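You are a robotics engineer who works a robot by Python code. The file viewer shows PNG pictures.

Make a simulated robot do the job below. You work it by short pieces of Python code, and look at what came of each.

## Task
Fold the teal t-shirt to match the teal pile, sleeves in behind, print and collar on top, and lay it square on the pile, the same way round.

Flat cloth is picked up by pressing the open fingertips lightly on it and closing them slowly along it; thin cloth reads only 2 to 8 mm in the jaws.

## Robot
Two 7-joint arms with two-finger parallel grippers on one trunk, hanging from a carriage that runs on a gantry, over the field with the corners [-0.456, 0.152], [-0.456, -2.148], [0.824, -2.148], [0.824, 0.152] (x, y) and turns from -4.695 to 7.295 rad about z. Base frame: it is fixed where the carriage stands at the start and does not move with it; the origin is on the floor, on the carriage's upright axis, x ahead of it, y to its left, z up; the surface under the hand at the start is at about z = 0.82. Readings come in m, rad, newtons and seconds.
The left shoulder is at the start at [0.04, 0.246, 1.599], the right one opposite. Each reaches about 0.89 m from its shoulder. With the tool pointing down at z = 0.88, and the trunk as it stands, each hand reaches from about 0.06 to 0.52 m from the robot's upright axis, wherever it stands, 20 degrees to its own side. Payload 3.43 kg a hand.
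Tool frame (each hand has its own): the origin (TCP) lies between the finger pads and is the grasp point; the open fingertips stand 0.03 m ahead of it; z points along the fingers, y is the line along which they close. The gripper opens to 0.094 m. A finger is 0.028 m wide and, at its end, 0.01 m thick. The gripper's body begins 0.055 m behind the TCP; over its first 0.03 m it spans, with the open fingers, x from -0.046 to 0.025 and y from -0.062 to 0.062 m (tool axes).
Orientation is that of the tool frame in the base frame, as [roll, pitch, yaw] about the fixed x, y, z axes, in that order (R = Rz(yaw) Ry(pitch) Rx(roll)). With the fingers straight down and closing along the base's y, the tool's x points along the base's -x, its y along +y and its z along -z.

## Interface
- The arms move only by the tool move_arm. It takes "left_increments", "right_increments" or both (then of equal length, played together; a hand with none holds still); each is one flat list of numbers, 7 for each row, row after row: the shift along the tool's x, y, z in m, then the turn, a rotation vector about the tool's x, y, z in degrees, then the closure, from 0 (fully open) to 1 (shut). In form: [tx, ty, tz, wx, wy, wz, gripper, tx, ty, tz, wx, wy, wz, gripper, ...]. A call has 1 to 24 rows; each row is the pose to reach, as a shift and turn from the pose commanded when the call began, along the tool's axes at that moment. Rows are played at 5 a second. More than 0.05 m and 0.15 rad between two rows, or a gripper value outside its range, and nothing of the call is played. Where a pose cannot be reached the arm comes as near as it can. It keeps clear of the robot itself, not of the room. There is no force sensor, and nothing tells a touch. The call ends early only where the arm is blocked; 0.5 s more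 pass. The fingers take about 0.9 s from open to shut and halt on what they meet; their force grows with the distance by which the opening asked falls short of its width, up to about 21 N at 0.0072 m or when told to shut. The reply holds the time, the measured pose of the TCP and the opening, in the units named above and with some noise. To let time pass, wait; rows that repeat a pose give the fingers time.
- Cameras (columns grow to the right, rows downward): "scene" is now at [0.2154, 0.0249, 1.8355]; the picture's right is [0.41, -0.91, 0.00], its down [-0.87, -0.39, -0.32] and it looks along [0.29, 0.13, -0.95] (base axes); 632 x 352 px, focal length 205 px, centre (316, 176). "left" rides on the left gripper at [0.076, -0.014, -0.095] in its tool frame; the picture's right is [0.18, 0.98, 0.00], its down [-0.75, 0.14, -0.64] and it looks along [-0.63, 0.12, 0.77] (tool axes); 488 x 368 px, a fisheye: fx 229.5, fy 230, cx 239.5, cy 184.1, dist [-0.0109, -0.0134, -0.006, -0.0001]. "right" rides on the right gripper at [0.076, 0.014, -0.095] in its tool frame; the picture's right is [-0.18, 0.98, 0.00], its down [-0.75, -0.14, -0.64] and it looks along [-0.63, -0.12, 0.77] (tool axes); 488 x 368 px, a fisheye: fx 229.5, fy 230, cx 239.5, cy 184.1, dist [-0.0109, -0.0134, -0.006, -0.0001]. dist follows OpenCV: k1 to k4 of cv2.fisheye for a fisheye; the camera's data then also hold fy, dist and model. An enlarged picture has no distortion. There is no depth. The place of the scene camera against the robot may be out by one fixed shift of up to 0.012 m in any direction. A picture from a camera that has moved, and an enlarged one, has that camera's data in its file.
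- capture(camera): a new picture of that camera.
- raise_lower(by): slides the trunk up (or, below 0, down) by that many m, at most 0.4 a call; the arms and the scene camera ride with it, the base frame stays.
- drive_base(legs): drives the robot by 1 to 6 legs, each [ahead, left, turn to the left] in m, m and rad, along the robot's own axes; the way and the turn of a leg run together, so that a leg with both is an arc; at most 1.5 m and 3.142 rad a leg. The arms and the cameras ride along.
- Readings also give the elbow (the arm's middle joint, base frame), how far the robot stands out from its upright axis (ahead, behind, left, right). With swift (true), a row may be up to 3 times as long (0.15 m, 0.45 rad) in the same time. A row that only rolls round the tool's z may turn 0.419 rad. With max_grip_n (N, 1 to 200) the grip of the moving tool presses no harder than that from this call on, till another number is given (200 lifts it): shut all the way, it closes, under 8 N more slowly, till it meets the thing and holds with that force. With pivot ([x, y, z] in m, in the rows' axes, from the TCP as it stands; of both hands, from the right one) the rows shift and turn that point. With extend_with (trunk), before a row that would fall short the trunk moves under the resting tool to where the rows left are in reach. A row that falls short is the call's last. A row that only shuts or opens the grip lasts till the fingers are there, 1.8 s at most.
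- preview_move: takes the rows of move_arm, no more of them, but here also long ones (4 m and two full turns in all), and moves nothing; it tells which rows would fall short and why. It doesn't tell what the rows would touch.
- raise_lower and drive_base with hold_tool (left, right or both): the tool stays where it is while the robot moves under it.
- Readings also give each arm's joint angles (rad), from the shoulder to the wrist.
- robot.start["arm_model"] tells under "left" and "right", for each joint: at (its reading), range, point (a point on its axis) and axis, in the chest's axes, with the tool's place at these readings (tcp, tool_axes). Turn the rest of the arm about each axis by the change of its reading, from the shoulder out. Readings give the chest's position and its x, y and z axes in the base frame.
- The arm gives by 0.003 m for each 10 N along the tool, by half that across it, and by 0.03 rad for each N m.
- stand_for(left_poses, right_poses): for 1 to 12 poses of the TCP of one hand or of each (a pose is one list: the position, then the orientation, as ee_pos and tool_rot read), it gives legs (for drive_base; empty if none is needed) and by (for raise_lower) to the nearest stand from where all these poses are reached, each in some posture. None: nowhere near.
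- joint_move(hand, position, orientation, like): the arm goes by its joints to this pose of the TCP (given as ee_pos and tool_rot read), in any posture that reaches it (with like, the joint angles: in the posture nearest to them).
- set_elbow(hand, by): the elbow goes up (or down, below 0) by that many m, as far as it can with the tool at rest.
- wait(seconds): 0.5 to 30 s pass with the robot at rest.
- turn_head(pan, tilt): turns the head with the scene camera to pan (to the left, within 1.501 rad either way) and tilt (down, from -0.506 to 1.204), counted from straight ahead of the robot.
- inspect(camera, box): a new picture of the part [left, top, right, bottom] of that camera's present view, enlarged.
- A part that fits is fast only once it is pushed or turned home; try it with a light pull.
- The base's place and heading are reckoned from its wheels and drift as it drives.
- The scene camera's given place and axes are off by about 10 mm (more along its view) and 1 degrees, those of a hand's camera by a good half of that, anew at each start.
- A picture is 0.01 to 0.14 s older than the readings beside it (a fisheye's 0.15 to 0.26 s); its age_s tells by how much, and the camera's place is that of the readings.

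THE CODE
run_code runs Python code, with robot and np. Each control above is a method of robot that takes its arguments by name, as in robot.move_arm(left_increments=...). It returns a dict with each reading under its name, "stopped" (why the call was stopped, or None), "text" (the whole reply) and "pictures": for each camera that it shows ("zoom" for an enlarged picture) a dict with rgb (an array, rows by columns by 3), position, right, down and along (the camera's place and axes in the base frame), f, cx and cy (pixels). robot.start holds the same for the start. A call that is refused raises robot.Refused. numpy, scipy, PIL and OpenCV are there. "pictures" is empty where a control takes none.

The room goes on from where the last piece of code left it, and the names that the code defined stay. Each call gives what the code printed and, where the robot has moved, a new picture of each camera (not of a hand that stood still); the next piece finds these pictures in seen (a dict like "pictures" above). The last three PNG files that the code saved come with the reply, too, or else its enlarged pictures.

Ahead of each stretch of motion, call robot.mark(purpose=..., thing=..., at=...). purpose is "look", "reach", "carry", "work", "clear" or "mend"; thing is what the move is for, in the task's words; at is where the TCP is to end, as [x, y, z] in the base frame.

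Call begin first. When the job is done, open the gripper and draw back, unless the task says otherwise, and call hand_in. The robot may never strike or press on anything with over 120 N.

Request:
begin()

```text
The code runs in /workdir/runs/start0.
time_s: 0.0
left_ee_pos: [0.2559, 0.2959, 1.122]
left_tool_rot: [-3.141, 0.0, -3.142]
left_grip_width: 0.0941
left_joint angles: [-0.508, -0.084, 0.171, 2.236, 0.066, -1.723, -0.257]
left_elbow: [-0.097, 0.222, 1.2899]
right_ee_pos: [0.576, -0.0705, 1.161]
right_tool_rot: [3.141, 0.0, 3.141]
right_grip_width: 0.0939
right_joint angles: [0.522, -0.162, -0.272, 1.187, -0.01, -1.731, 0.325]
right_elbow: [0.229, -0.1841, 1.3259]
trunk travel left (down, up): [-0.752, 0.029]
robot x, y, heading: [-0.0014, 0.0041, 0.004]
stands out: [0.624, 0.166, 0.358, 0.312]
chest position: [0.0002, 0.0006, 1.5984]
chest axes: [[1.0, 0.0, 0.0], [0.0, 1.0, 0.0], [0.0, 0.0, 1.0]]
head pan, tilt: [0.422, 1.25]
at 0 s; pictures: scene, right, left
```

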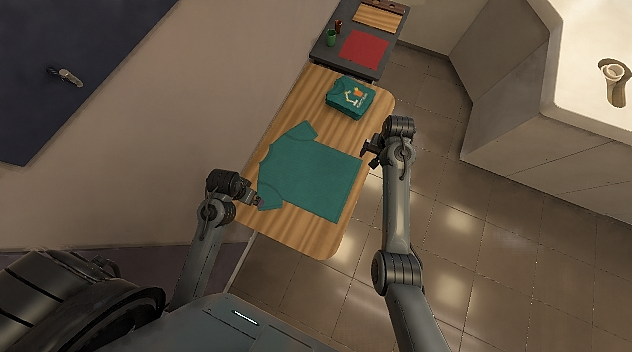

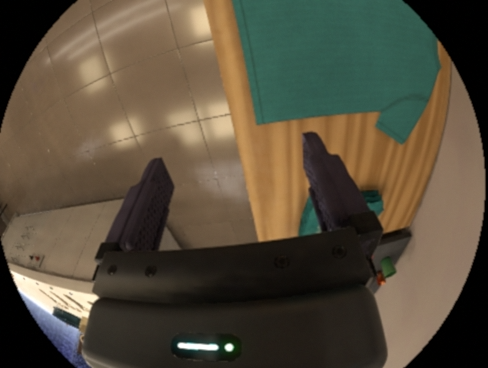

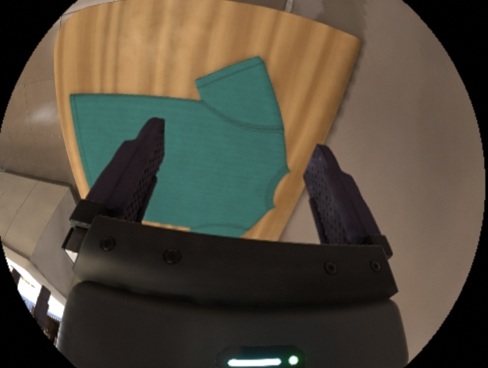

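```python
import numpy as np, cv2
from PIL import Image
s=robot.start
print(s.keys())
for k,v in s['pictures'].items():
    print(k,{a:b for a,b in v.items() if a!='rgb'})
print(s['arm_model'])
r=robot.inspect(camera='scene',box=[225,50,405,270])
print(r['text'])
z=r['pictures']['zoom']; print({a:b for a,b in z.items() if a!='rgb'}, z['rgb'].shape)
z_all=z
r=robot.inspect(camera='scene',box=[315,65,390,130])
z_pile=r['pictures']['zoom']
r=robot.inspect(camera='scene',box=[245,110,375,235])
z_shirt=r['pictures']['zoom']
```

```text
dict_keys(['stopped', 'text', 'time_s', 'left_ee_pos', 'left_tool_rot', 'left_grip_width', 'left_joint angles', 'left_elbow', 'right_ee_pos', 'right_tool_rot', 'right_grip_width', 'right_joint angles', 'right_elbow', 'trunk travel left (down, up)', 'robot x, y, heading', 'stands out', 'chest position', 'chest axes', 'head pan, tilt', 'pictures', 'arm_model'])
scene {'position': array([0.2154, 0.0249, 1.8355]), 'right': array([ 0.4101, -0.912 ,  0.    ]), 'down': array([-0.8653, -0.3891, -0.316 ]), 'along': array([ 0.2882,  0.1296, -0.9487]), 'f': 204.8, 'cx': 316.0, 'cy': 176.0, 'age_s': 0.055}
right {'position': array([ 0.4982, -0.0569,  1.2557]), 'right': array([ 0.1824,  0.9832, -0.0011]), 'down': array([ 0.7542, -0.1393,  0.6417]), 'along': array([ 0.6309, -0.1178, -0.7669]), 'f': 229.5, 'cx': 239.5, 'cy': 184.1, 'fy': 230.0, 'dist': array([-0.0109, -0.0134, -0.006 , -0.0001]), 'model': 'fisheye', 'age_s': 0.215}
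left {'position': array([0.1815, 0.2825, 1.2173]), 'right': array([-0.1853,  0.9826, -0.0024]), 'down': array([0.7528, 0.1435, 0.6424]), 'along': array([ 0.6315,  0.1172, -0.7664]), 'f': 229.5, 'cx': 239.5, 'cy': 184.1, 'fy': 230.0, 'dist': array([-0.0109, -0.0134, -0.006 , -0.0001]), 'model': 'fisheye', 'age_s': 0.191}
{'left': {'at': [-0.50719, -0.08465, 0.17122, 2.23646, 0.06597, -1.72316, -0.25587], 'range': [[-1.15192, 2.96706], [-0.40143, 2.56563], [-2.56563, 2.56563], [0.03491, 2.51327], [-1.46608, 1.46608], [-2.00713, 2.00713], [-3.00197, 3.00197]], 'point': [[0.04, 0.1732, 0.0], [0.04, 0.2462, 0.0], [-0.0092, 0.2376, -0.0885], [-0.0973, 0.2229, -0.3104], [0.1821, 0.2766, -0.2985], [0.2568, 0.2962, -0.2866], [0.2568, 0.2962, -0.3416]], 'axis': [[0.0, -1.0, 0.0], [0.8741, 0.0, -0.4858], [0.484, 0.0845, 0.871], [0.1893, -0.9819, -0.01], [-0.1469, -0.0384, 0.9884], [0.2529, -0.9675, 0.0], [0.0, 0.0, 1.0]], 'slides': [False, False, False, False, False, False, False], 'tcp': [0.2568, 0.2962, -0.4766], 'tool_axes': [[-1.0, 0.0001, 0.0], [0.0001, 1.0, 0.0], [0.0, 0.0, -1.0]]}, 'right': {'at': [0.52133, -0.16162, -0.2714, 1.18682, -0.0096, -1.73049, 0.32446], 'range': [[-1.15192, 2.96706], [-0.40143, 2.56563], [-2.56563, 2.56563], [0.03491, 2.51327], [-1.46608, 1.46608], [-2.00713, 2.00713], [-3.00197, 3.00197]], 'point': [[0.04, -0.1732, 0.0], [0.04, -0.2462, 0.0], [0.09, -0.2298, -0.087], [0.232, -0.1834, -0.2738], [0.5024, -0.0953, -0.2596], [0.5756, -0.0707, -0.2472], [0.5756, -0.0707, -0.3022]], 'axis': [[0.0, -1.0, 0.0], [-0.8671, 0.0, -0.4981], [0.4916, 0.1609, -0.8558], [0.3097, -0.9508, -0.0009], [0.1509, 0.0501, -0.9873], [0.3187, -0.9479, 0.0006], [0.0002, -0.0006, -1.0]], 'slides': [False, False, False, False, False, False, False], 'tcp': [0.5756, -0.0708, -0.4372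], 'tool_axes': [[-1.0, 0.0001, -0.0002], [0.0001, 1.0, -0.0006], [0.0002, -0.0006, -1.0]]}}
1.60 times; it has an f, cx and cy of its own
{'position': array([0.2154, 0.0249, 1.8355]), 'right': array([ 0.4101, -0.912 ,  0.    ]), 'down': array([-0.8653, -0.3891, -0.316 ]), 'along': array([ 0.2882,  0.1296, -0.9487]), 'f': 327.6, 'cx': 317.6, 'cy': 201.6, 'age_s': 0.055} (352, 632, 3)
at 0 s; pictures: 002_zoom.png, 003_zoom.png, 004_zoom.png
```

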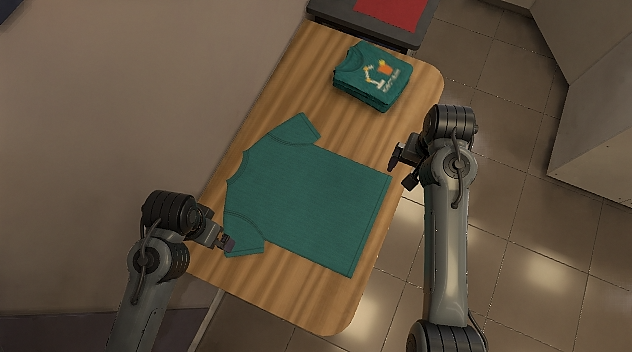

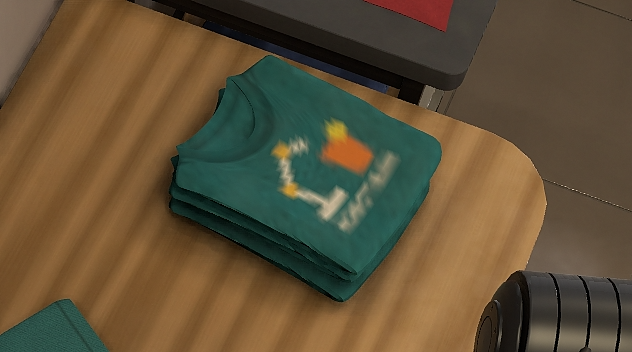

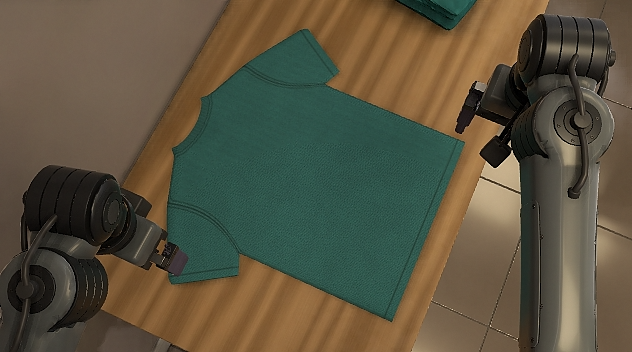

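```python
def proj(cam,P):
    P=np.asarray(P,float); d=P-np.array(cam['position'])
    x=d@cam['right']; y=d@cam['down']; z=d@cam['along']
    if cam.get('model')=='fisheye':
        r=np.hypot(x,y); th=np.arctan2(r,z); k=cam['dist']
        td=th*(1+k[0]*th**2+k[1]*th**4+k[2]*th**6+k[3]*th**8)
        sc=td/np.maximum(r,1e-9)
        u=cam['f']*x*sc+cam['cx']; v=cam['fy']*y*sc+cam['cy']
        bad=th>1.35
        u=np.where(bad,-1e4,u)
        return np.stack([u,v],-1)
    u=cam['f']*x/z+cam['cx']; v=cam.get('fy',cam['f'])*y/z+cam['cy']
    u=np.where(z<=0,-1e4,u)
    return np.stack([u,v],-1)
def ray(cam,u,v):
    a=(u-cam['cx'])/cam['f']; b=(v-cam['cy'])/cam.get('fy',cam['f'])
    if cam.get('model')=='fisheye':
        td=np.hypot(a,b); th=td; k=cam['dist']
        for i in range(20):
            th=td/(1+k[0]*th**2+k[1]*th**4+k[2]*th**6+k[3]*th**8)
        s_=np.sin(th)/max(td,1e-9)
        d=a*s_*np.array(cam['right'])+b*s_*np.array(cam['down'])+np.cos(th)*np.array(cam['along'])
    else:
        d=a*np.array(cam['right'])+b*np.array(cam['down'])+np.array(cam['along'])
    return d/np.linalg.norm(d)
def onz(cam,u,v,z=0.82):
    d=ray(cam,u,v); p=np.array(cam['position']); return p+d*(z-p[2])/d[2]
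def tri(obs):
    A=np.zeros((3,3)); b=np.zeros(3)
    for cam,u,v in obs:
        d=ray(cam,u,v); M=np.eye(3)-np.outer(d,d); A+=M; b+=M@np.array(cam['position'])
    p=np.linalg.solve(A,b)
    return p,[np.round(proj(c,p)-[u,v],1) for c,u,v in obs]
def topdown(cam,x0,x1,y0,y1,z=0.82,res=0.001,grid=0.05,name=None):
    xs=np.arange(x1,x0,-res); ys=np.arange(y1,y0,-res)
    X,Y=np.meshgrid(xs,ys,indexing='ij')
    P=np.stack([X,Y,np.full_like(X,z)],-1)
    uv=proj(cam,P).astype(np.float32)
    im=cv2.remap(np.ascontiguousarray(cam['rgb']),uv[...,0],uv[...,1],cv2.INTER_CUBIC)
    im=np.ascontiguousarray(im)
    if grid:
        ov=im.copy()
        for x in np.arange(np.ceil(x0/grid)*grid,x1,grid):
            i=int(round((x1-x)/res)); cv2.line(ov,(0,i),(im.shape[1],i),(255,255,255),1)
        for y in np.arange(np.ceil(y0/grid)*grid,y1,grid):
            j=int(round((y1-y)/res)); cv2.line(ov,(j,0),(j,im.shape[0]),(255,255,255),1)
        im=cv2.addWeighted(ov,0.25,im,0.75,0)
        for x in np.arange(np.ceil(x0/grid)*grid,x1,grid):
            i=int(round((x1-x)/res)); cv2.putText(im,'%.2f'%x,(0,i-2),0,0.38,(255,255,0),1)
        for y in np.arange(np.ceil(y0/grid)*grid,y1,grid):
            j=int(round((y1-y)/res)); cv2.putText(im,'%.2f'%y,(j+1,10),0,0.38,(255,255,0),1)
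    if name: Image.fromarray(im).save(name)
    return im
topdown(z_all,0.1,1.15,-0.15,0.6,name='a.png')
topdown(s['pictures']['left'],0.1,1.15,-0.15,0.6,name='b.png')
topdown(s['pictures']['right'],0.1,1.15,-0.15,0.6,name='c.png')
```

```text
at 0 s; pictures: a.png, b.png, c.png
```

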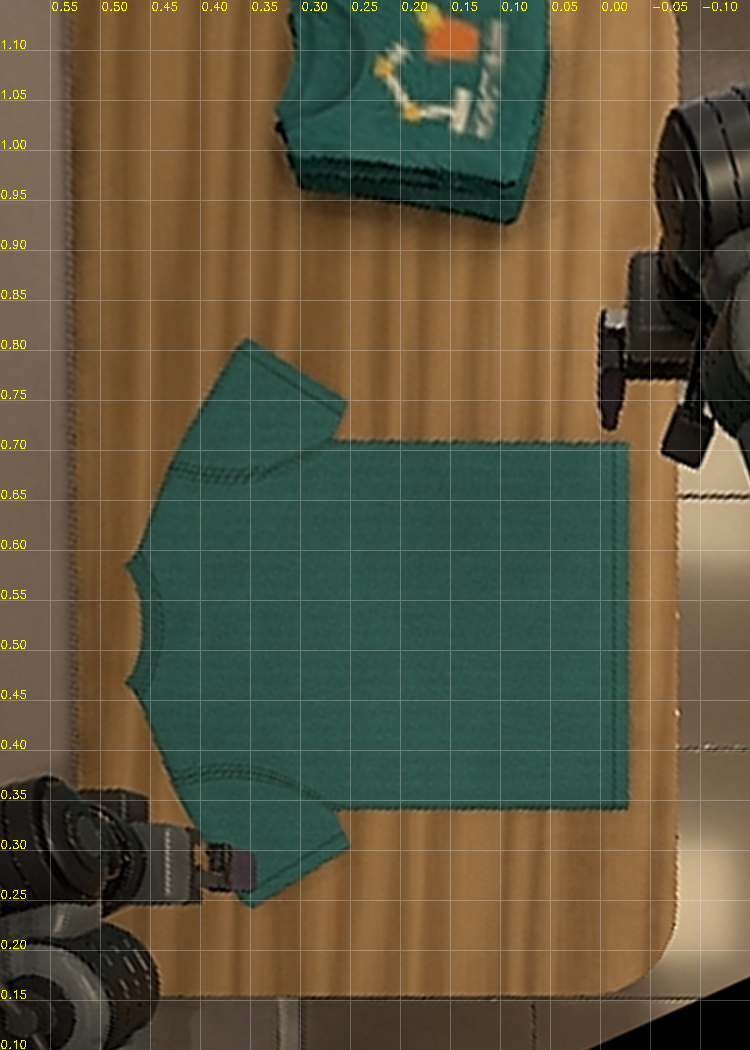

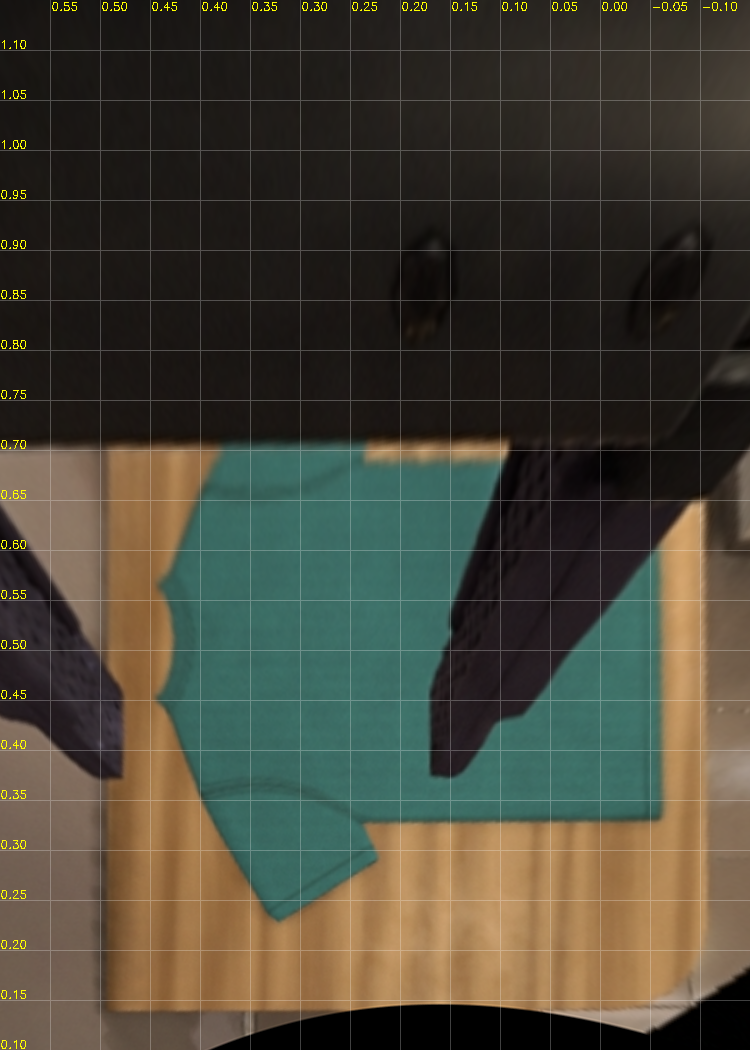

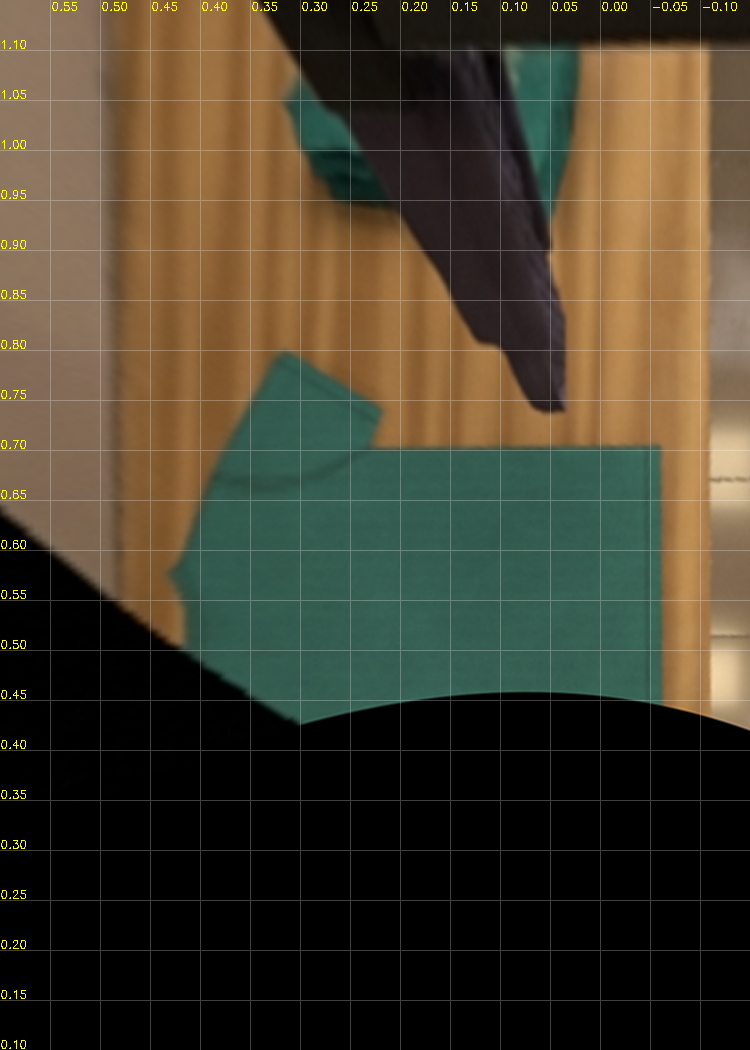

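```python
r=robot.inspect(camera='scene',box=[318,68,384,126])
z_pile=r['pictures']['zoom']
Image.fromarray(z_pile['rgb']).resize((1264,704),Image.LANCZOS).save('a.png')
topdown(z_pile,0.85,1.25,0.0,0.4,z=0.88,res=0.0005,name='b.png')
r=robot.inspect(camera='right',box=[280,170,400,260])
zr=r['pictures']['zoom']
Image.fromarray(zr['rgb']).resize((976,736),Image.LANCZOS).save('c.png')
print({a:b for a,b in zr.items() if a!='rgb'})
```

```text
{'position': array([ 0.4982, -0.0569,  1.2557]), 'right': array([ 0.1824,  0.9832, -0.0011]), 'down': array([ 0.7542, -0.1393,  0.6417]), 'along': array([ 0.6309, -0.1178, -0.7669]), 'f': 675.3, 'cx': -120.9, 'cy': 125.6, 'age_s': 0.215}
at 0 s; pictures: a.png, b.png, c.png
```

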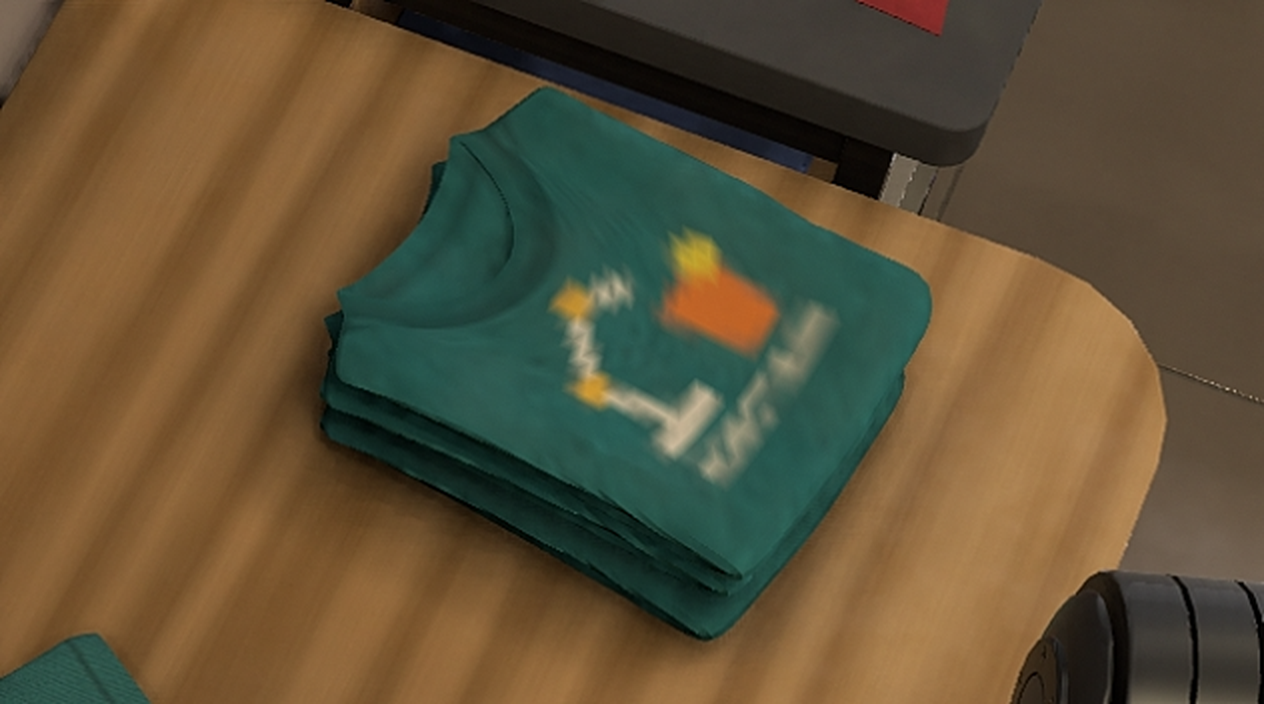

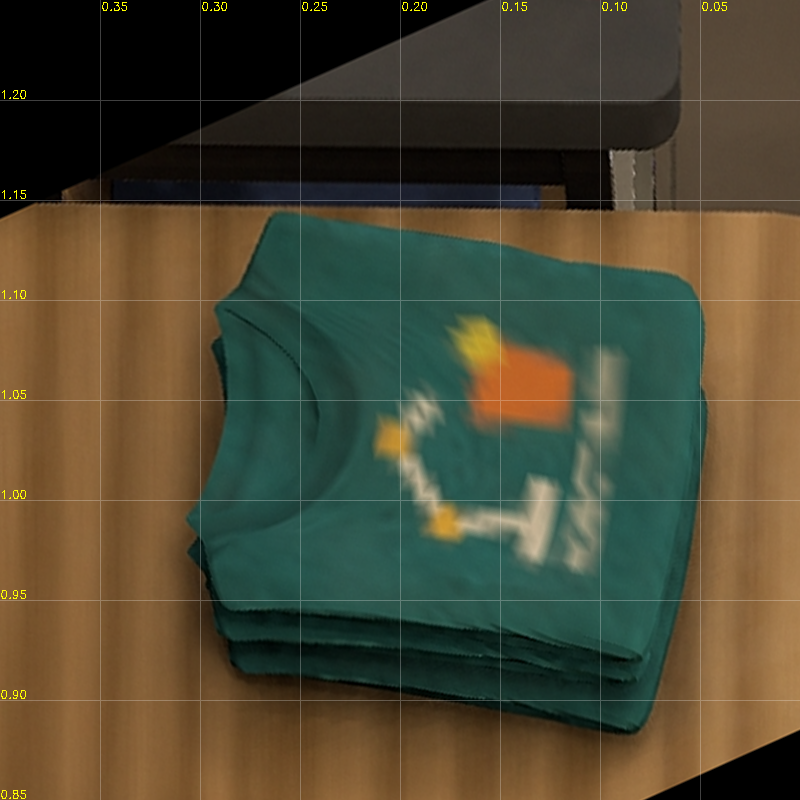

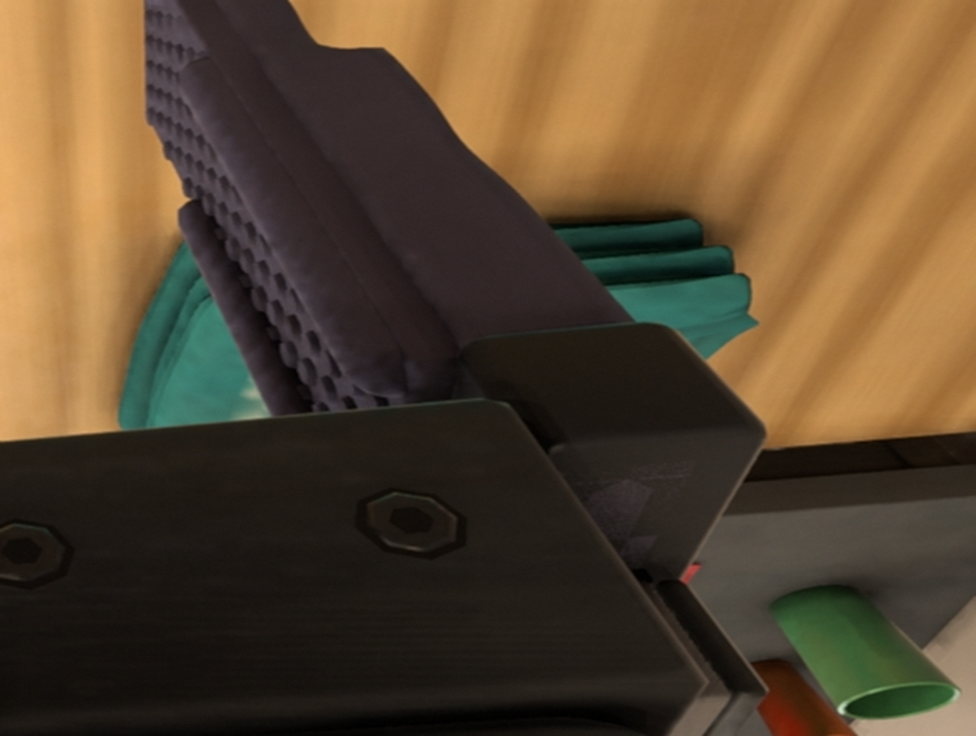

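```python
def zoom(cam,box,name=None,sc=2):
    z=robot.inspect(camera=cam,box=box)['pictures']['zoom']
    if name:
        im=Image.fromarray(z['rgb']); im.resize((int(im.width*sc),int(im.height*sc)),Image.LANCZOS).save(name)
    return z
zoom('scene',[345,120,415,178],'a.png')
zoom('scene',[0,0,240,180],'b.png')
zoom('left',[170,40,330,220],'c.png')
```

```text
at 0 s; pictures: a.png, b.png, c.png
```

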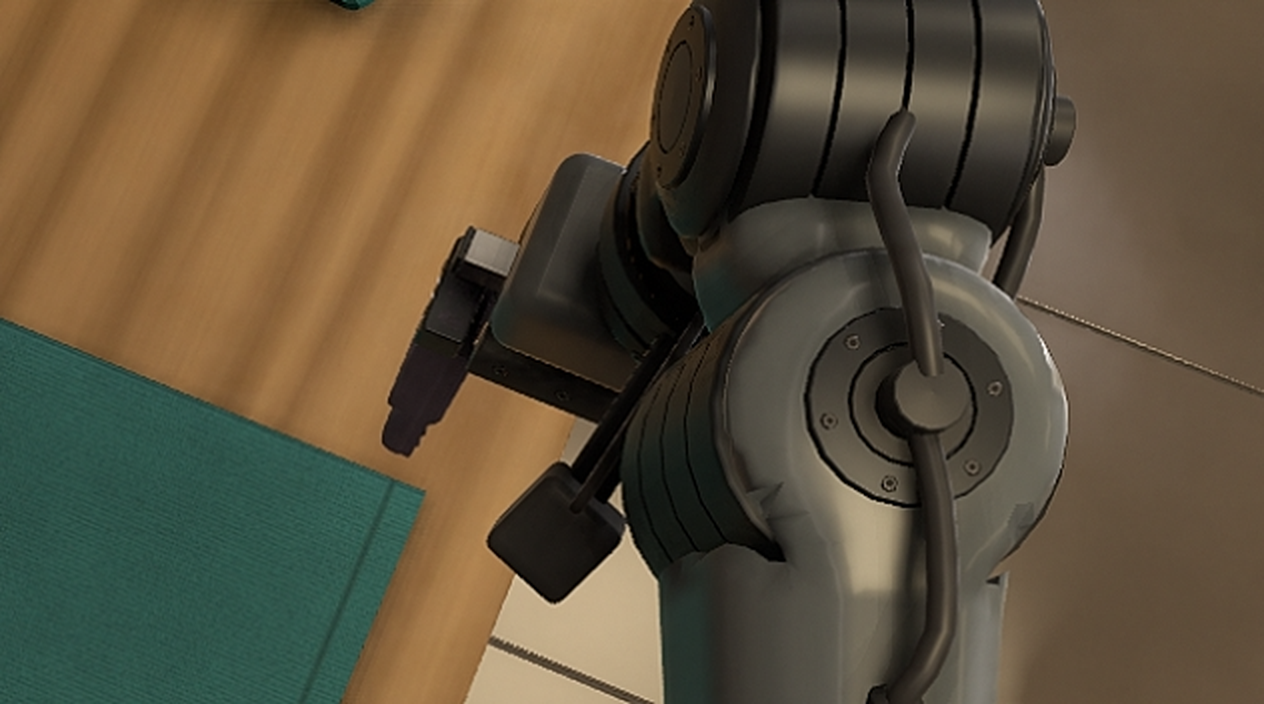

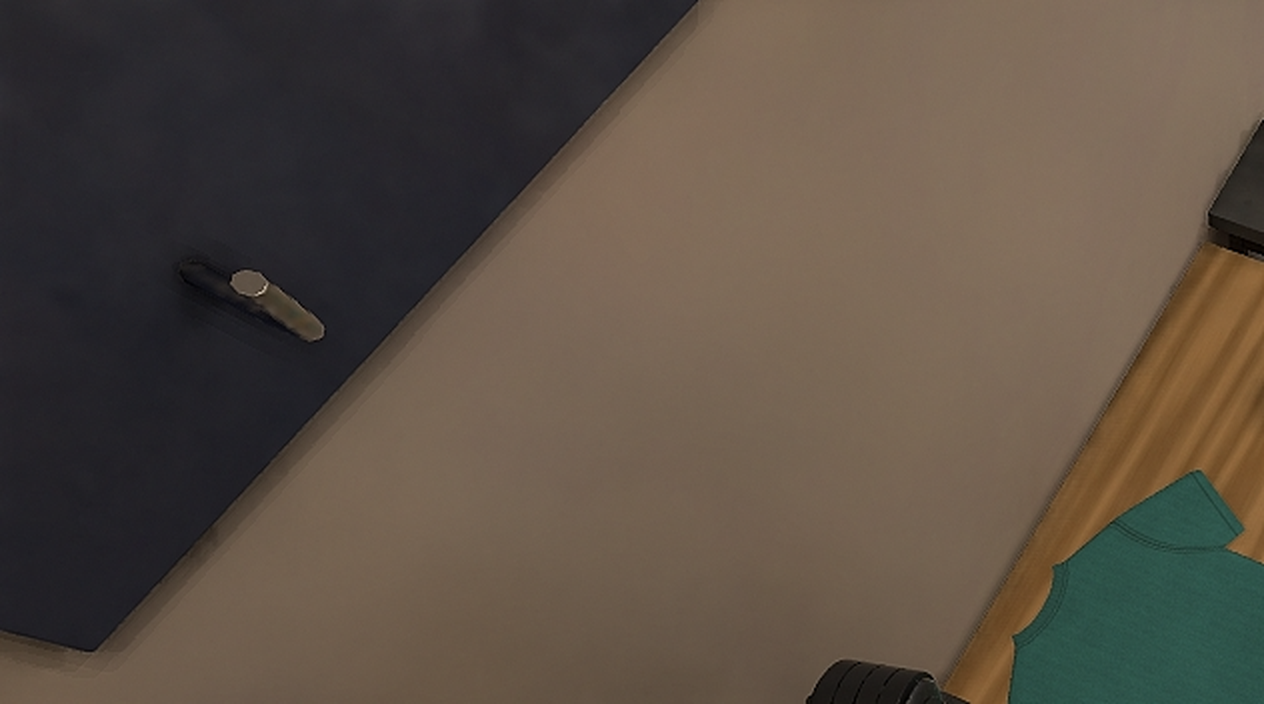

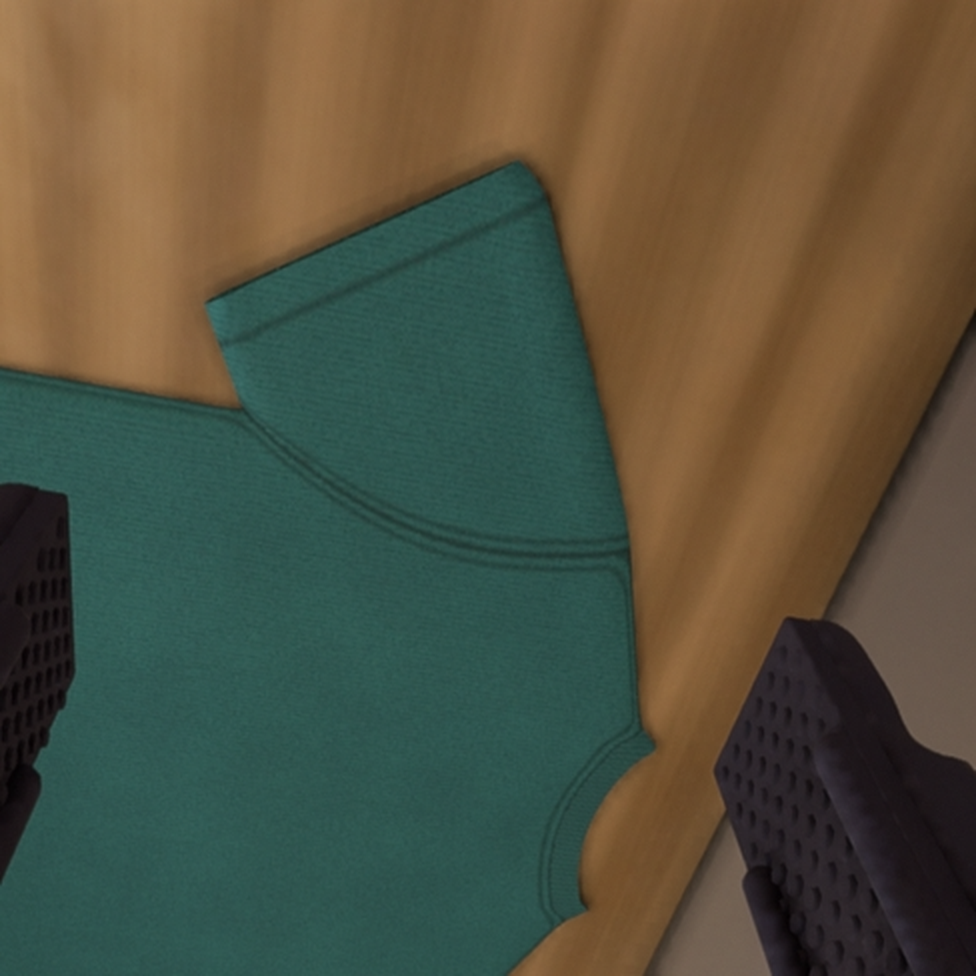

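```python
from scipy.spatial.transform import Rotation as Rot
def Rm(rpy): return Rot.from_euler('xyz',rpy).as_matrix()
def tool(r,h): return np.array(r[h+'_ee_pos']),Rm(r[h+'_tool_rot'])
ims=[];zf={}
for h,boxes in (('left',[[130,100,190,160],[285,130,345,190]]),('right',[[135,145,195,205],[285,115,345,175]])):
    p,R=tool(s,h)
    row=[]
    for b,sg in zip(boxes,(-1,1)):
        z=zoom(h,b); zf[h,sg]=z
        im=np.clip((z['rgb']/255.)**0.6*255,0,255).astype(np.uint8).copy()
        for xx in (-0.014,0,0.014):
            for yy in (0.047,0.057):
                u=proj(z,p+R@np.array([xx,sg*yy,0.03]))
                cv2.circle(im,(int(round(u[0])),int(round(u[1]))),2,(255,0,0),-1)
        row.append(im)
    ims.append(np.hstack(row))
Image.fromarray(np.vstack(ims)).save('a.png'); print(ims[0].shape)
```

```text
(488, 976, 3)
at 0 s; pictures: a.png
```

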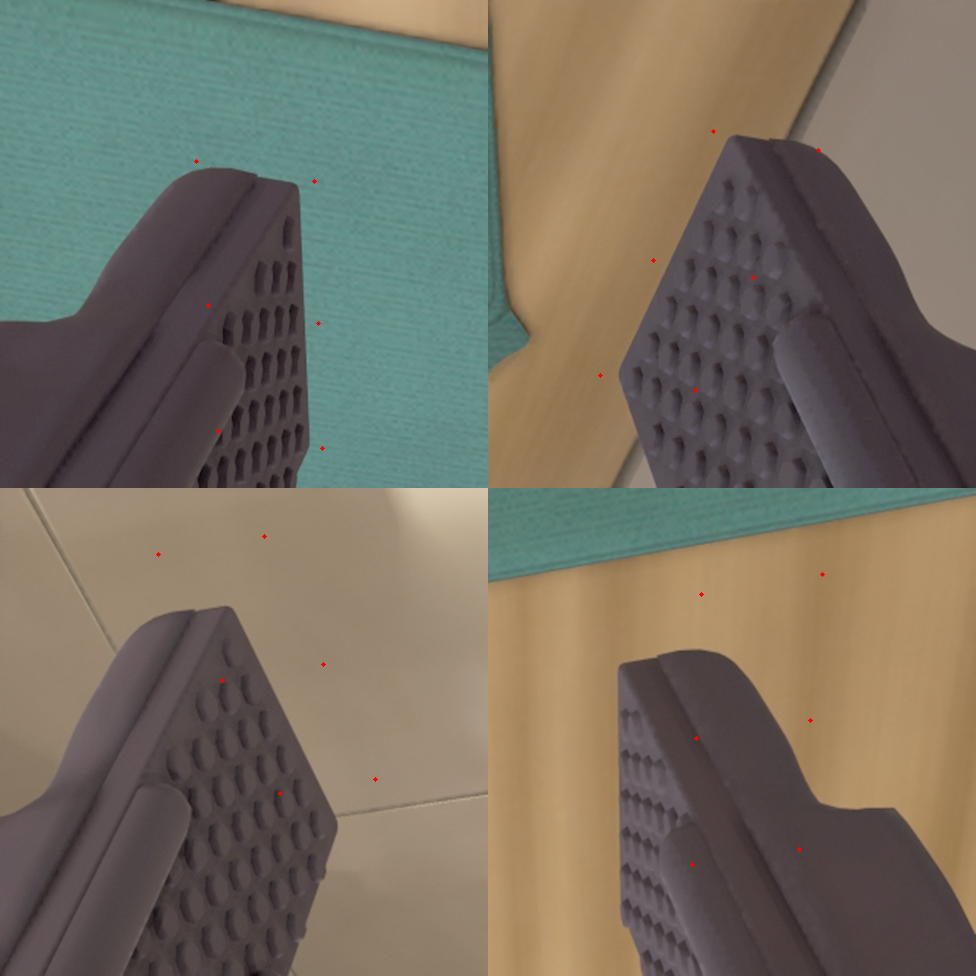

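```python
from scipy.optimize import least_squares
def corr(cam,c):
    # c: 3 shift (camera axes), 3 rotvec (camera axes)
    A=np.stack([cam['right'],cam['down'],cam['along']],1)
    U,_,Vt=np.linalg.svd(A); A=U@Vt
    B=A@Rot.from_rotvec(c[3:6]).as_matrix()
    o=dict(cam); o['position']=np.array(cam['position'])+A@c[:3]; o['right'],o['down'],o['along']=B[:,0],B[:,1],B[:,2]
    return o
def px(cam,col,row): return proj(cam,[1.15-row/1000,0.6-col/1000,0.82])
O={'scene':dict(fh=(629,443),nh=(629,809),fst=(247,338),fsb=(347,401),fa=(332,440),fc=(126,565),nc=(125,683),nst=(252,909),nsb=(350,846),na=(335,810)),
 'left':dict(nh=(661,820),nst=(277,922),nsb=(378,858),na=(363,823),nc=(155,699),fc=(157,584),fa=(365,462)),
 'right':dict(fh=(661,446),fst=(283,351),fsb=(383,409),fa=(370,448),fc=(166,573))}
C0={'scene':z_all,'left':s['pictures']['left'],'right':s['pictures']['right']}
names=list(O['scene'])
obs=[(k,C0[k],n,px(C0[k],*v)) for k in O for n,v in O[k].items()]
F={('left',-1):[(299,184),(310,445)],('left',1):[(246,134),(130,374)],('right',-1):[(230,117),(339,338)],('right',1):[(130,176),(133,430)]}
def res(x):
    c={'scene':x[0:6],'left':x[6:12],'right':x[12:18]}; zt=x[18]; w=x[19]; P=x[20:].reshape(-1,2); r=[]
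    for k,cam,n,uv in obs:
        r+=list((proj(corr(cam,c[k]),[*P[names.index(n)],zt])-uv)/0.6)
    for (h,sg),pts in F.items():
        p,R=tool(s,h)
        for xx,uv in zip((w,-w),pts):
            r+=list((proj(corr(zf[h,sg],c[h]),p+R@np.array([xx,sg*0.047,0.03]))-uv)/8)
    r+=list(c['scene']/np.array([.01,.01,.015,.015,.015,.015]))
    for h in('left','right'): r+=list(c[h]/np.array([.004,.004,.006,.008,.008,.008]))
    r+=[(zt-0.823)/0.008,(w-0.0135)/0.001]
    return np.array(r)
x0=np.r_[np.zeros(18),0.823,0.0135,np.array([[1.15-O['scene'][n][1]/1000,0.6-O['scene'][n][0]/1000] for n in names]).ravel()]
sol=least_squares(res,x0); x=sol.x
np.set_printoptions(precision=4,suppress=True,linewidth=160)
cov=np.linalg.inv(sol.jac.T@sol.jac); sd=np.sqrt(np.diag(cov))
print(sol.cost,x[:18].reshape(3,6),x[18:20],sd[18:22])
for n,p in zip(names,x[20:].reshape(-1,2)): print(n,p)
CAL={'scene':x[0:6].copy(),'left':x[6:12].copy(),'right':x[12:18].copy()}
PT={n:p.copy() for n,p in zip(names,x[20:].reshape(-1,2))}
```

```text
8.860998602898782 [[ 0.0071 -0.0014  0.     -0.019   0.011  -0.0028]
 [-0.001  -0.0023  0.004  -0.0116  0.0037  0.0017]
 [ 0.005  -0.0041 -0.0055  0.0047  0.0008  0.0041]] [0.8204 0.0136] [0.004  0.0003 0.0036 0.0021]
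fh [ 0.6965 -0.0536]
nh [ 0.333  -0.0539]
fst [0.7944 0.3248]
fsb [0.7351 0.2255]
fa [0.6957 0.2384]
fc [0.5715 0.4447]
nc [0.4555 0.4462]
nst [0.2325 0.3237]
nsb [0.2958 0.2244]
na [0.3308 0.2392]
at 0 s; pictures: none, as the robot has not moved
```

```python
AM=s['arm_model']
def fk(h,q):
    m=AM[h]; R=np.eye(3); t=np.zeros(3); pts=[]
    for i in range(7):
        p=np.array(m['point'][i]); a=np.array(m['axis'][i]); a=a/np.linalg.norm(a)
        pts.append(R@p+t)
        Ri=Rot.from_rotvec(a*(q[i]-m['at'][i])).as_matrix()
        t=t+R@(p-Ri@p); R=R@Ri
    return R@np.array(m['tcp'])+t, R@np.array(m['tool_axes']).T, np.array(pts)
def Rz(a): return Rot.from_euler('z',a,degrees=True).as_matrix()
def Ry(a): return Rot.from_euler('y',a,degrees=True).as_matrix()
def Rx(a): return Rot.from_euler('x',a,degrees=True).as_matrix()
RD=np.diag([-1.,1,-1])
def ori(yaw,fwd=0,side=0):
    # yaw of the hand (0: camera toward -x); fwd>0: fingers lean away from the camera side
    return Rz(yaw)@Ry(-fwd)@Rx(side)@RD
def ik(h,p,R,stand,q0=None):
    bx,by,hd,cz=stand; B=Rz(hd); pl=B.T@(np.array(p)-[bx,by,cz]); Rl=B.T@R
    m=AM[h]; lo,hi=np.array(m['range']).T
    q0=np.array(m['at']) if q0 is None else np.array(q0)
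    def f(q):
        a,b,_=fk(h,q); return np.r_[(a-pl)*100,Rot.from_matrix(b@Rl.T).as_rotvec()*20,(q-q0)*0.05,0.1*(q[1]-0.1)]
    so=least_squares(f,np.clip(q0,lo+.04,hi-.04),bounds=(lo+.03,hi-.03))
    a,b,pts=fk(h,so.x)
    return so.x,np.linalg.norm(a-pl),np.degrees(Rot.from_matrix(b@Rl.T).magnitude()),pts@B.T+[bx,by,cz]
def tcp_from_tip(tip,R):
    # tip: place of the lowest edge of the fingertips
    xl=-0.0136*np.sign(R[2,0]) if abs(R[2,0])>0.05 else 0
    return np.array(tip)-R@np.array([xl,0,0.03])
def chk(h,poses,stand):
    q=None
    for p,R in poses:
        q,e,ea,pts=ik(h,p,R,stand,q); print(h,np.round(p,3),'err %.3f %.1f'%(e,ea),np.round(q,2),'elbow',np.round(pts[3],2))
for st in [(0.12,0.03,0,1.45),(0.17,0.03,0,1.48)]:
    print(st)
    chk('left',[(tcp_from_tip(t,R),R) for t,R in [([0.262,0.292,0.82],ori(30,30)),([0.41,0.292,0.95],ori(0,0)),([0.56,0.292,0.835],ori(-30,-40))]],st)
    chk('right',[(tcp_from_tip(t,R),R) for t,R in [([0.343,-0.03,0.82],ori(0,30)),([0.41,-0.03,0.88],ori(0,0)),([0.48,-0.03,0.835],ori(0,-40))]],st)
r=robot.capture(camera='scene'); print(r.keys()); print(r['text'])
```

```text
(0.12, 0.03, 0, 1.45)
left [0.259 0.29  0.853] err 0.000 0.0 [-0.98 -0.05 -0.16  1.98  0.47 -0.48  0.2 ] elbow [-0.1   0.25  1.24]
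left [0.41  0.292 0.98 ] err 0.000 0.0 [-0.42  0.08 -0.05  2.19  0.26 -1.78 -0.18] elbow [0.05 0.3  1.13]
left [0.568 0.288 0.867] err 0.000 0.0 [ 0.51  0.05 -0.34  0.73  0.02 -1.87 -0.33] elbow [0.35 0.28 1.17]
right [ 0.34  -0.03   0.853] err 0.000 0.0 [-0.49  0.17 -0.88  1.77  0.87 -0.68  0.02] elbow [ 0.02 -0.25  1.14]
right [ 0.41 -0.03  0.91] err 0.000 0.0 [-0.09  0.18 -0.86  1.82  0.79 -1.64  0.09] elbow [ 0.15 -0.25  1.11]
right [ 0.489 -0.03   0.867] err 0.000 0.0 [ 0.35 -0.23 -0.33  0.85  0.49 -1.95 -0.11] elbow [ 0.3  -0.13  1.15]
(0.17, 0.03, 0, 1.48)
left [0.259 0.29  0.853] err 0.000 0.0 [-1.03 -0.06 -0.13  1.86  0.41 -0.33  0.28] elbow [-0.06  0.25  1.28]
left [0.41  0.292 0.98 ] err 0.000 0.0 [-0.58  0.03 -0.02  2.21  0.23 -1.63 -0.2 ] elbow [0.05 0.29 1.18]
left [0.568 0.288 0.867] err 0.000 0.0 [ 0.35  0.08 -0.35  0.88  0.01 -1.87 -0.3 ] elbow [0.36 0.29 1.17]
right [ 0.34  -0.03   0.853] err 0.000 0.0 [-0.57  0.17 -0.89  1.68  0.84 -0.55  0.11] elbow [ 0.05 -0.25  1.18]
right [ 0.41 -0.03  0.91] err 0.000 0.0 [-0.21  0.19 -0.89  1.81  0.84 -1.51  0.06] elbow [ 0.16 -0.26  1.15]
right [ 0.489 -0.03   0.867] err 0.000 0.0 [ 0.22 -0.21 -0.37  0.94  0.55 -1.91 -0.13] elbow [ 0.31 -0.13  1.17]
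dict_keys(['stopped', 'text', 'taken', 'pictures'])
taken
at 0 s; pictures: none, as the robot has not moved
```

```python
from scipy.spatial.transform import Slerp
from scipy.interpolate import CubicSpline, PchipInterpolator
CMD={}; GR={'left':0.0,'right':0.0}; LAST={}
def sync(r,hands=('left','right')):
    for h in hands: CMD[h]=tool(r,h)
def show(r):
    LAST['r']=r
    print('t',r['time_s'],'stopped',r['stopped'],'base',r['robot x, y, heading'],'chest',r['chest position'],'out',r['stands out'])
    for h in('left','right'):
        p,R=tool(r,h); e=p-CMD[h][0] if h in CMD else 0*p
        print(' ',h,p,'dev',np.round(e*1000,1),'ang %.1f'%(np.degrees(Rot.from_matrix(R@CMD[h][1].T).magnitude()) if h in CMD else 0),'w',r[h+'_grip_width'],'q',r[h+'_joint angles'],'elb',r[h+'_elbow'])
def g_of(w): return float(np.clip(1-w/0.094,0,1))
def rows_of(h,seq):
    p0,R0=CMD[h]; out=[]
    for p,R,g in seq:
        out+=list(R0.T@(np.array(p)-p0))+list(np.degrees(Rot.from_matrix(R0.T@R).as_rotvec()))+[g]
    return [float(v) for v in out]
def kw_of(L,Rr):
    kw={}
    if L: kw['left_increments']=rows_of('left',L)
    if Rr: kw['right_increments']=rows_of('right',Rr)
    return kw
def prev(L=None,Rr=None):
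    r=robot.preview_move(**kw_of(L,Rr)); print(r['text']); return r
def play(L=None,Rr=None,**k):
    r=robot.move_arm(**kw_of(L,Rr),**k)
    for h,q in(('left',L),('right',Rr)):
        if q: CMD[h]=(np.array(q[-1][0]),q[-1][1]); GR[h]=q[-1][2]
    show(r)
    if r['stopped']: print(r['text'])
    return r
def path(h,way,n,ts=None,ease=True,gt=(0,1)):
    # smooth path from the commanded pose through way=[(p,R,g)...], n rows
    P=np.array([CMD[h][0]]+[w[0] for w in way]); Rs=Rot.from_matrix([CMD[h][1]]+[w[1] for w in way])
    if ts is None:
        d=np.linalg.norm(np.diff(P,axis=0),axis=1)+1e-4; ts=np.r_[0,np.cumsum(d)]/d.sum()
    else: ts=np.r_[0,ts]
    u=np.arange(1,n+1)/n
    t=u if not ease else 0.45*u+0.55*(3*u**2-2*u**3)
    pp=PchipInterpolator(ts,P)(t) if len(P)>2 else P[0]+np.outer(t,P[1]-P[0])
    RR=Slerp(ts,Rs)(np.clip(t,0,1)).as_matrix()
    g0,g1=GR[h],way[-1][2]; gg=g0+(g1-g0)*np.clip((u-gt[0])/(gt[1]-gt[0]),0,1)
    # keep grip steps over 3 mm
    last=g0
    for i in range(n):
        if abs(gg[i]-last)<0.036 and gg[i]!=g1: gg[i]=last
        elif abs(g1-gg[i])<0.036: gg[i]=g1
        last=gg[i]
    return [(pp[i],RR[i],float(gg[i])) for i in range(n)]
def steps(h,seq):
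    P=np.array([CMD[h][0]]+[w[0] for w in seq]); Rs=[CMD[h][1]]+[w[1] for w in seq]
    return np.linalg.norm(np.diff(P,axis=0),axis=1).max(), max(Rot.from_matrix(Rs[i+1]@Rs[i].T).magnitude() for i in range(len(seq)))
def cam(k,pic): return corr(pic,CAL[k])
ZT=0.820
cuff=PT['nst']-PT['nsb']; cuff/=np.linalg.norm(cuff); inn=np.array([cuff[1],-cuff[0]])
yawS=np.degrees(np.arctan2(inn[1],inn[0])); print(cuff,inn,yawS)
tipL=np.r_[PT['nst']-cuff*0.048+inn*0.010,ZT]; RL=ori(yawS,30)
tipR=np.array([0.343,-0.026,ZT]); RR_=ori(0,30)
print(tipL,tipR)
robot.mark(purpose='reach',thing='near sleeve and hem corner of the teal t-shirt',at=[float(v) for v in tcp_from_tip(tipL,RL)])
sync(s)
r=robot.drive_base(legs=[[0.14,0,0]],hold_tool='both'); show(r); print(r['text'][:200])
r=robot.raise_lower(by=-0.13); sync(r); show(r)
L=path('left',[(tcp_from_tip(tipL+[0,0,0.035],RL),RL,g_of(0.038))],10,gt=(0,0.6))
Rr=path('right',[(tcp_from_tip(tipR+[0,0,0.035],RR_),RR_,g_of(0.038))],10,gt=(0,0.6))
print(steps('left',L),steps('right',Rr)); prev(L,Rr)
```

```text
[-0.537   0.8436] [0.8436 0.537 ] 32.47972988378469
[0.2668 0.2886 0.82  ] [ 0.343 -0.026  0.82 ]
t 1.7 stopped None base [0.0493, -0.0029, 0.005] chest [0.0486, -0.0007, 1.5988] out [0.575, 0.217, 0.358, 0.31]
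  left [0.2559 0.2969 1.1227] dev [0.  1.  0.7] ang 0.0 w 0.0941 q [-0.663, -0.154, 0.202, 2.327, 0.068, -1.649, -0.323] elb [-0.0946, 0.2001, 1.3152]
  right [ 0.5735 -0.0709  1.161 ] dev [-2.5 -0.4  0. ] ang 0.0 w 0.0939 q [0.368, -0.129, -0.323, 1.417, -0.003, -1.808, 0.349] elb [0.2376, -0.1923, 1.2957]
time_s: 1.7
left_ee_pos: [0.2559, 0.2969, 1.1227]
left_tool_rot: [-3.141, 0.0, -3.142]
left_grip_width: 0.0941
left_joint angles: [-0.663, -0.154, 0.202, 2.327, 0.068, -1.649, -0.323]
left_elbow: [-0.
t 3.8 stopped None base [0.0493, -0.0029, 0.005] chest [0.0494, 0.0008, 1.4683] out [0.575, 0.217, 0.358, 0.31]
  left [0.256  0.2968 0.9917] dev [0. 0. 0.] ang 0.0 w 0.0941 q [-0.665, -0.154, 0.201, 2.328, 0.07, -1.649, -0.321] elb [-0.0966, 0.1999, 1.1881]
  right [ 0.5738 -0.0715  1.0317] dev [0. 0. 0.] ang 0.0 w 0.0939 q [0.368, -0.129, -0.321, 1.419, -0.002, -1.81, 0.349] elb [0.2392, -0.1938, 1.1674]
(np.float64(0.013234808343347471), 0.09698428032666909) (np.float64(0.035199465452943904), 0.0661829458823679)
every row is in reach
at 4 s; pictures: scene, right, left
```

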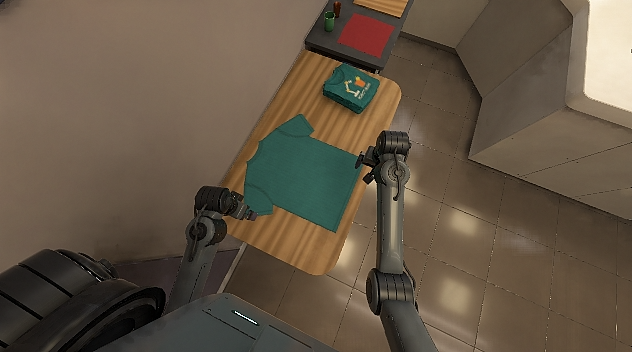

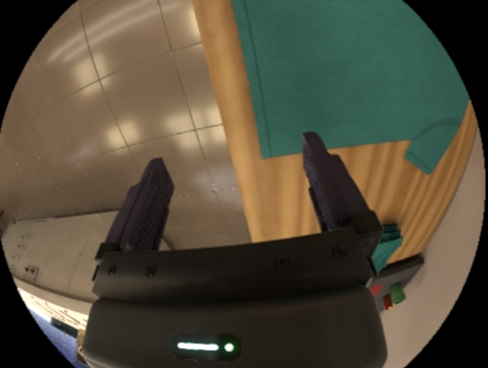

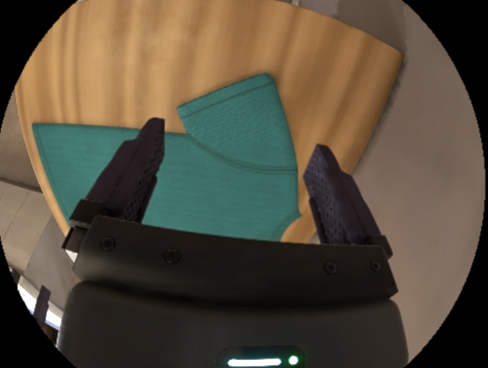

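```python
P1=dict(seen)
r1=LAST['r']
zl1=zoom('left',[160,50,320,210]); zr1=zoom('right',[230,90,450,200])
r=play(L,Rr)
r=robot.drive_base(legs=[[0.09,0,0]],hold_tool='both'); show(r); print(r['text'][-300:])
```

```text
t 6.2 stopped None base [0.0493, -0.0029, 0.005] chest [0.0504, -0.0013, 1.4688] out [0.318, 0.249, 0.324, 0.416]
  left [0.2636 0.2856 0.8886] dev [-0.4 -1.2  0.8] ang 0.5 w 0.0375 q [-0.806, -0.112, -0.066, 2.002, 0.476, -0.656, 0.106] elb [-0.1325, 0.2071, 1.2103]
  right [ 0.3402 -0.0249  0.8874] dev [ 0.4  1.1 -0.4] ang 0.2 w 0.0381 q [0.361, 0.398, -1.719, 1.703, 0.764, -1.25, 0.974] elb [0.2002, -0.3491, 1.1628]
t 8.7 stopped None base [0.1384, -0.0011, -0.004] chest [0.139, -0.0008, 1.4692] out [0.27, 0.308, 0.325, 0.384]
  left [0.2629 0.2851 0.8873] dev [-1.1 -1.7 -0.5] ang 0.3 w 0.0375 q [-1.045, -0.093, -0.065, 2.042, 0.393, -0.483, 0.22] elb [-0.0984, 0.21, 1.271]
  right [ 0.3393 -0.0261  0.8877] dev [-0.5 -0.1 -0.1] ang 0.3 w 0.0381 q [0.518, 0.262, -2.224, 1.719, 1.237, -1.401, 0.976] elb [0.3278, -0.3109, 1.1701]
, -0.3109, 1.1701]
trunk travel left (down, up): [-0.622, 0.159]
robot x, y, heading: [0.1384, -0.0011, -0.004]
stands out: [0.27, 0.308, 0.325, 0.384]
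chest position: [0.139, -0.0008, 1.4692]
chest axes: [[1.0, -0.0015, -0.0003], [0.0015, 1.0, 0.0], [0.0003, 0.0, 1.0]]
head pan, tilt: [0.422, 1.25]
at 9 s; pictures: scene, right, left, 019_zoom.png, 020_zoom.png
```

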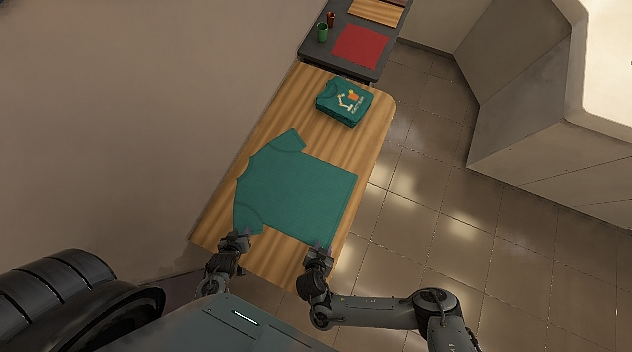

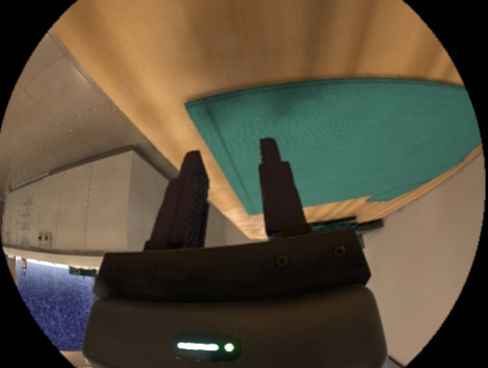

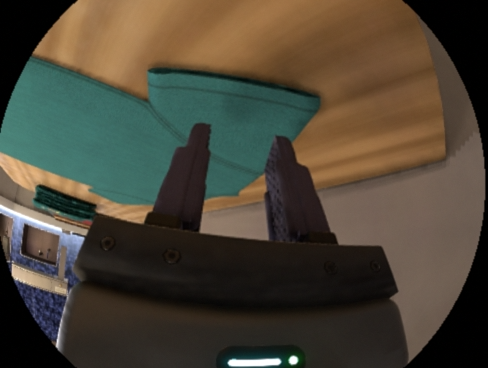

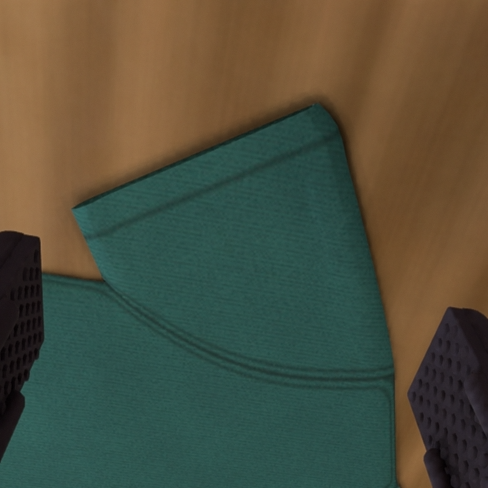

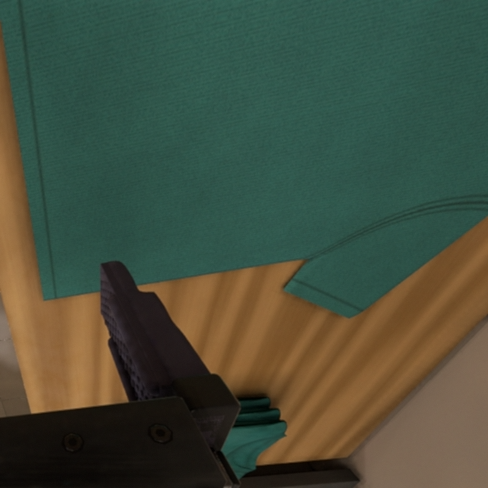

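```python
P2=dict(seen)
zl2=zoom('left',[135,40,335,180],'a.png'); zr2=zoom('right',[160,60,320,190],'b.png')
a=topdown(cam('left',seen['left']),0.2,0.4,0.18,0.38,z=0.822,res=0.0004,grid=0.02)
b=topdown(cam('right',seen['right']),0.28,0.48,-0.12,0.08,z=0.822,res=0.0004,grid=0.02)
Image.fromarray(np.hstack([a[:500,:500],b[:500,:500]])).save('c.png')
```

```text
at 9 s; pictures: a.png, b.png, c.png
```

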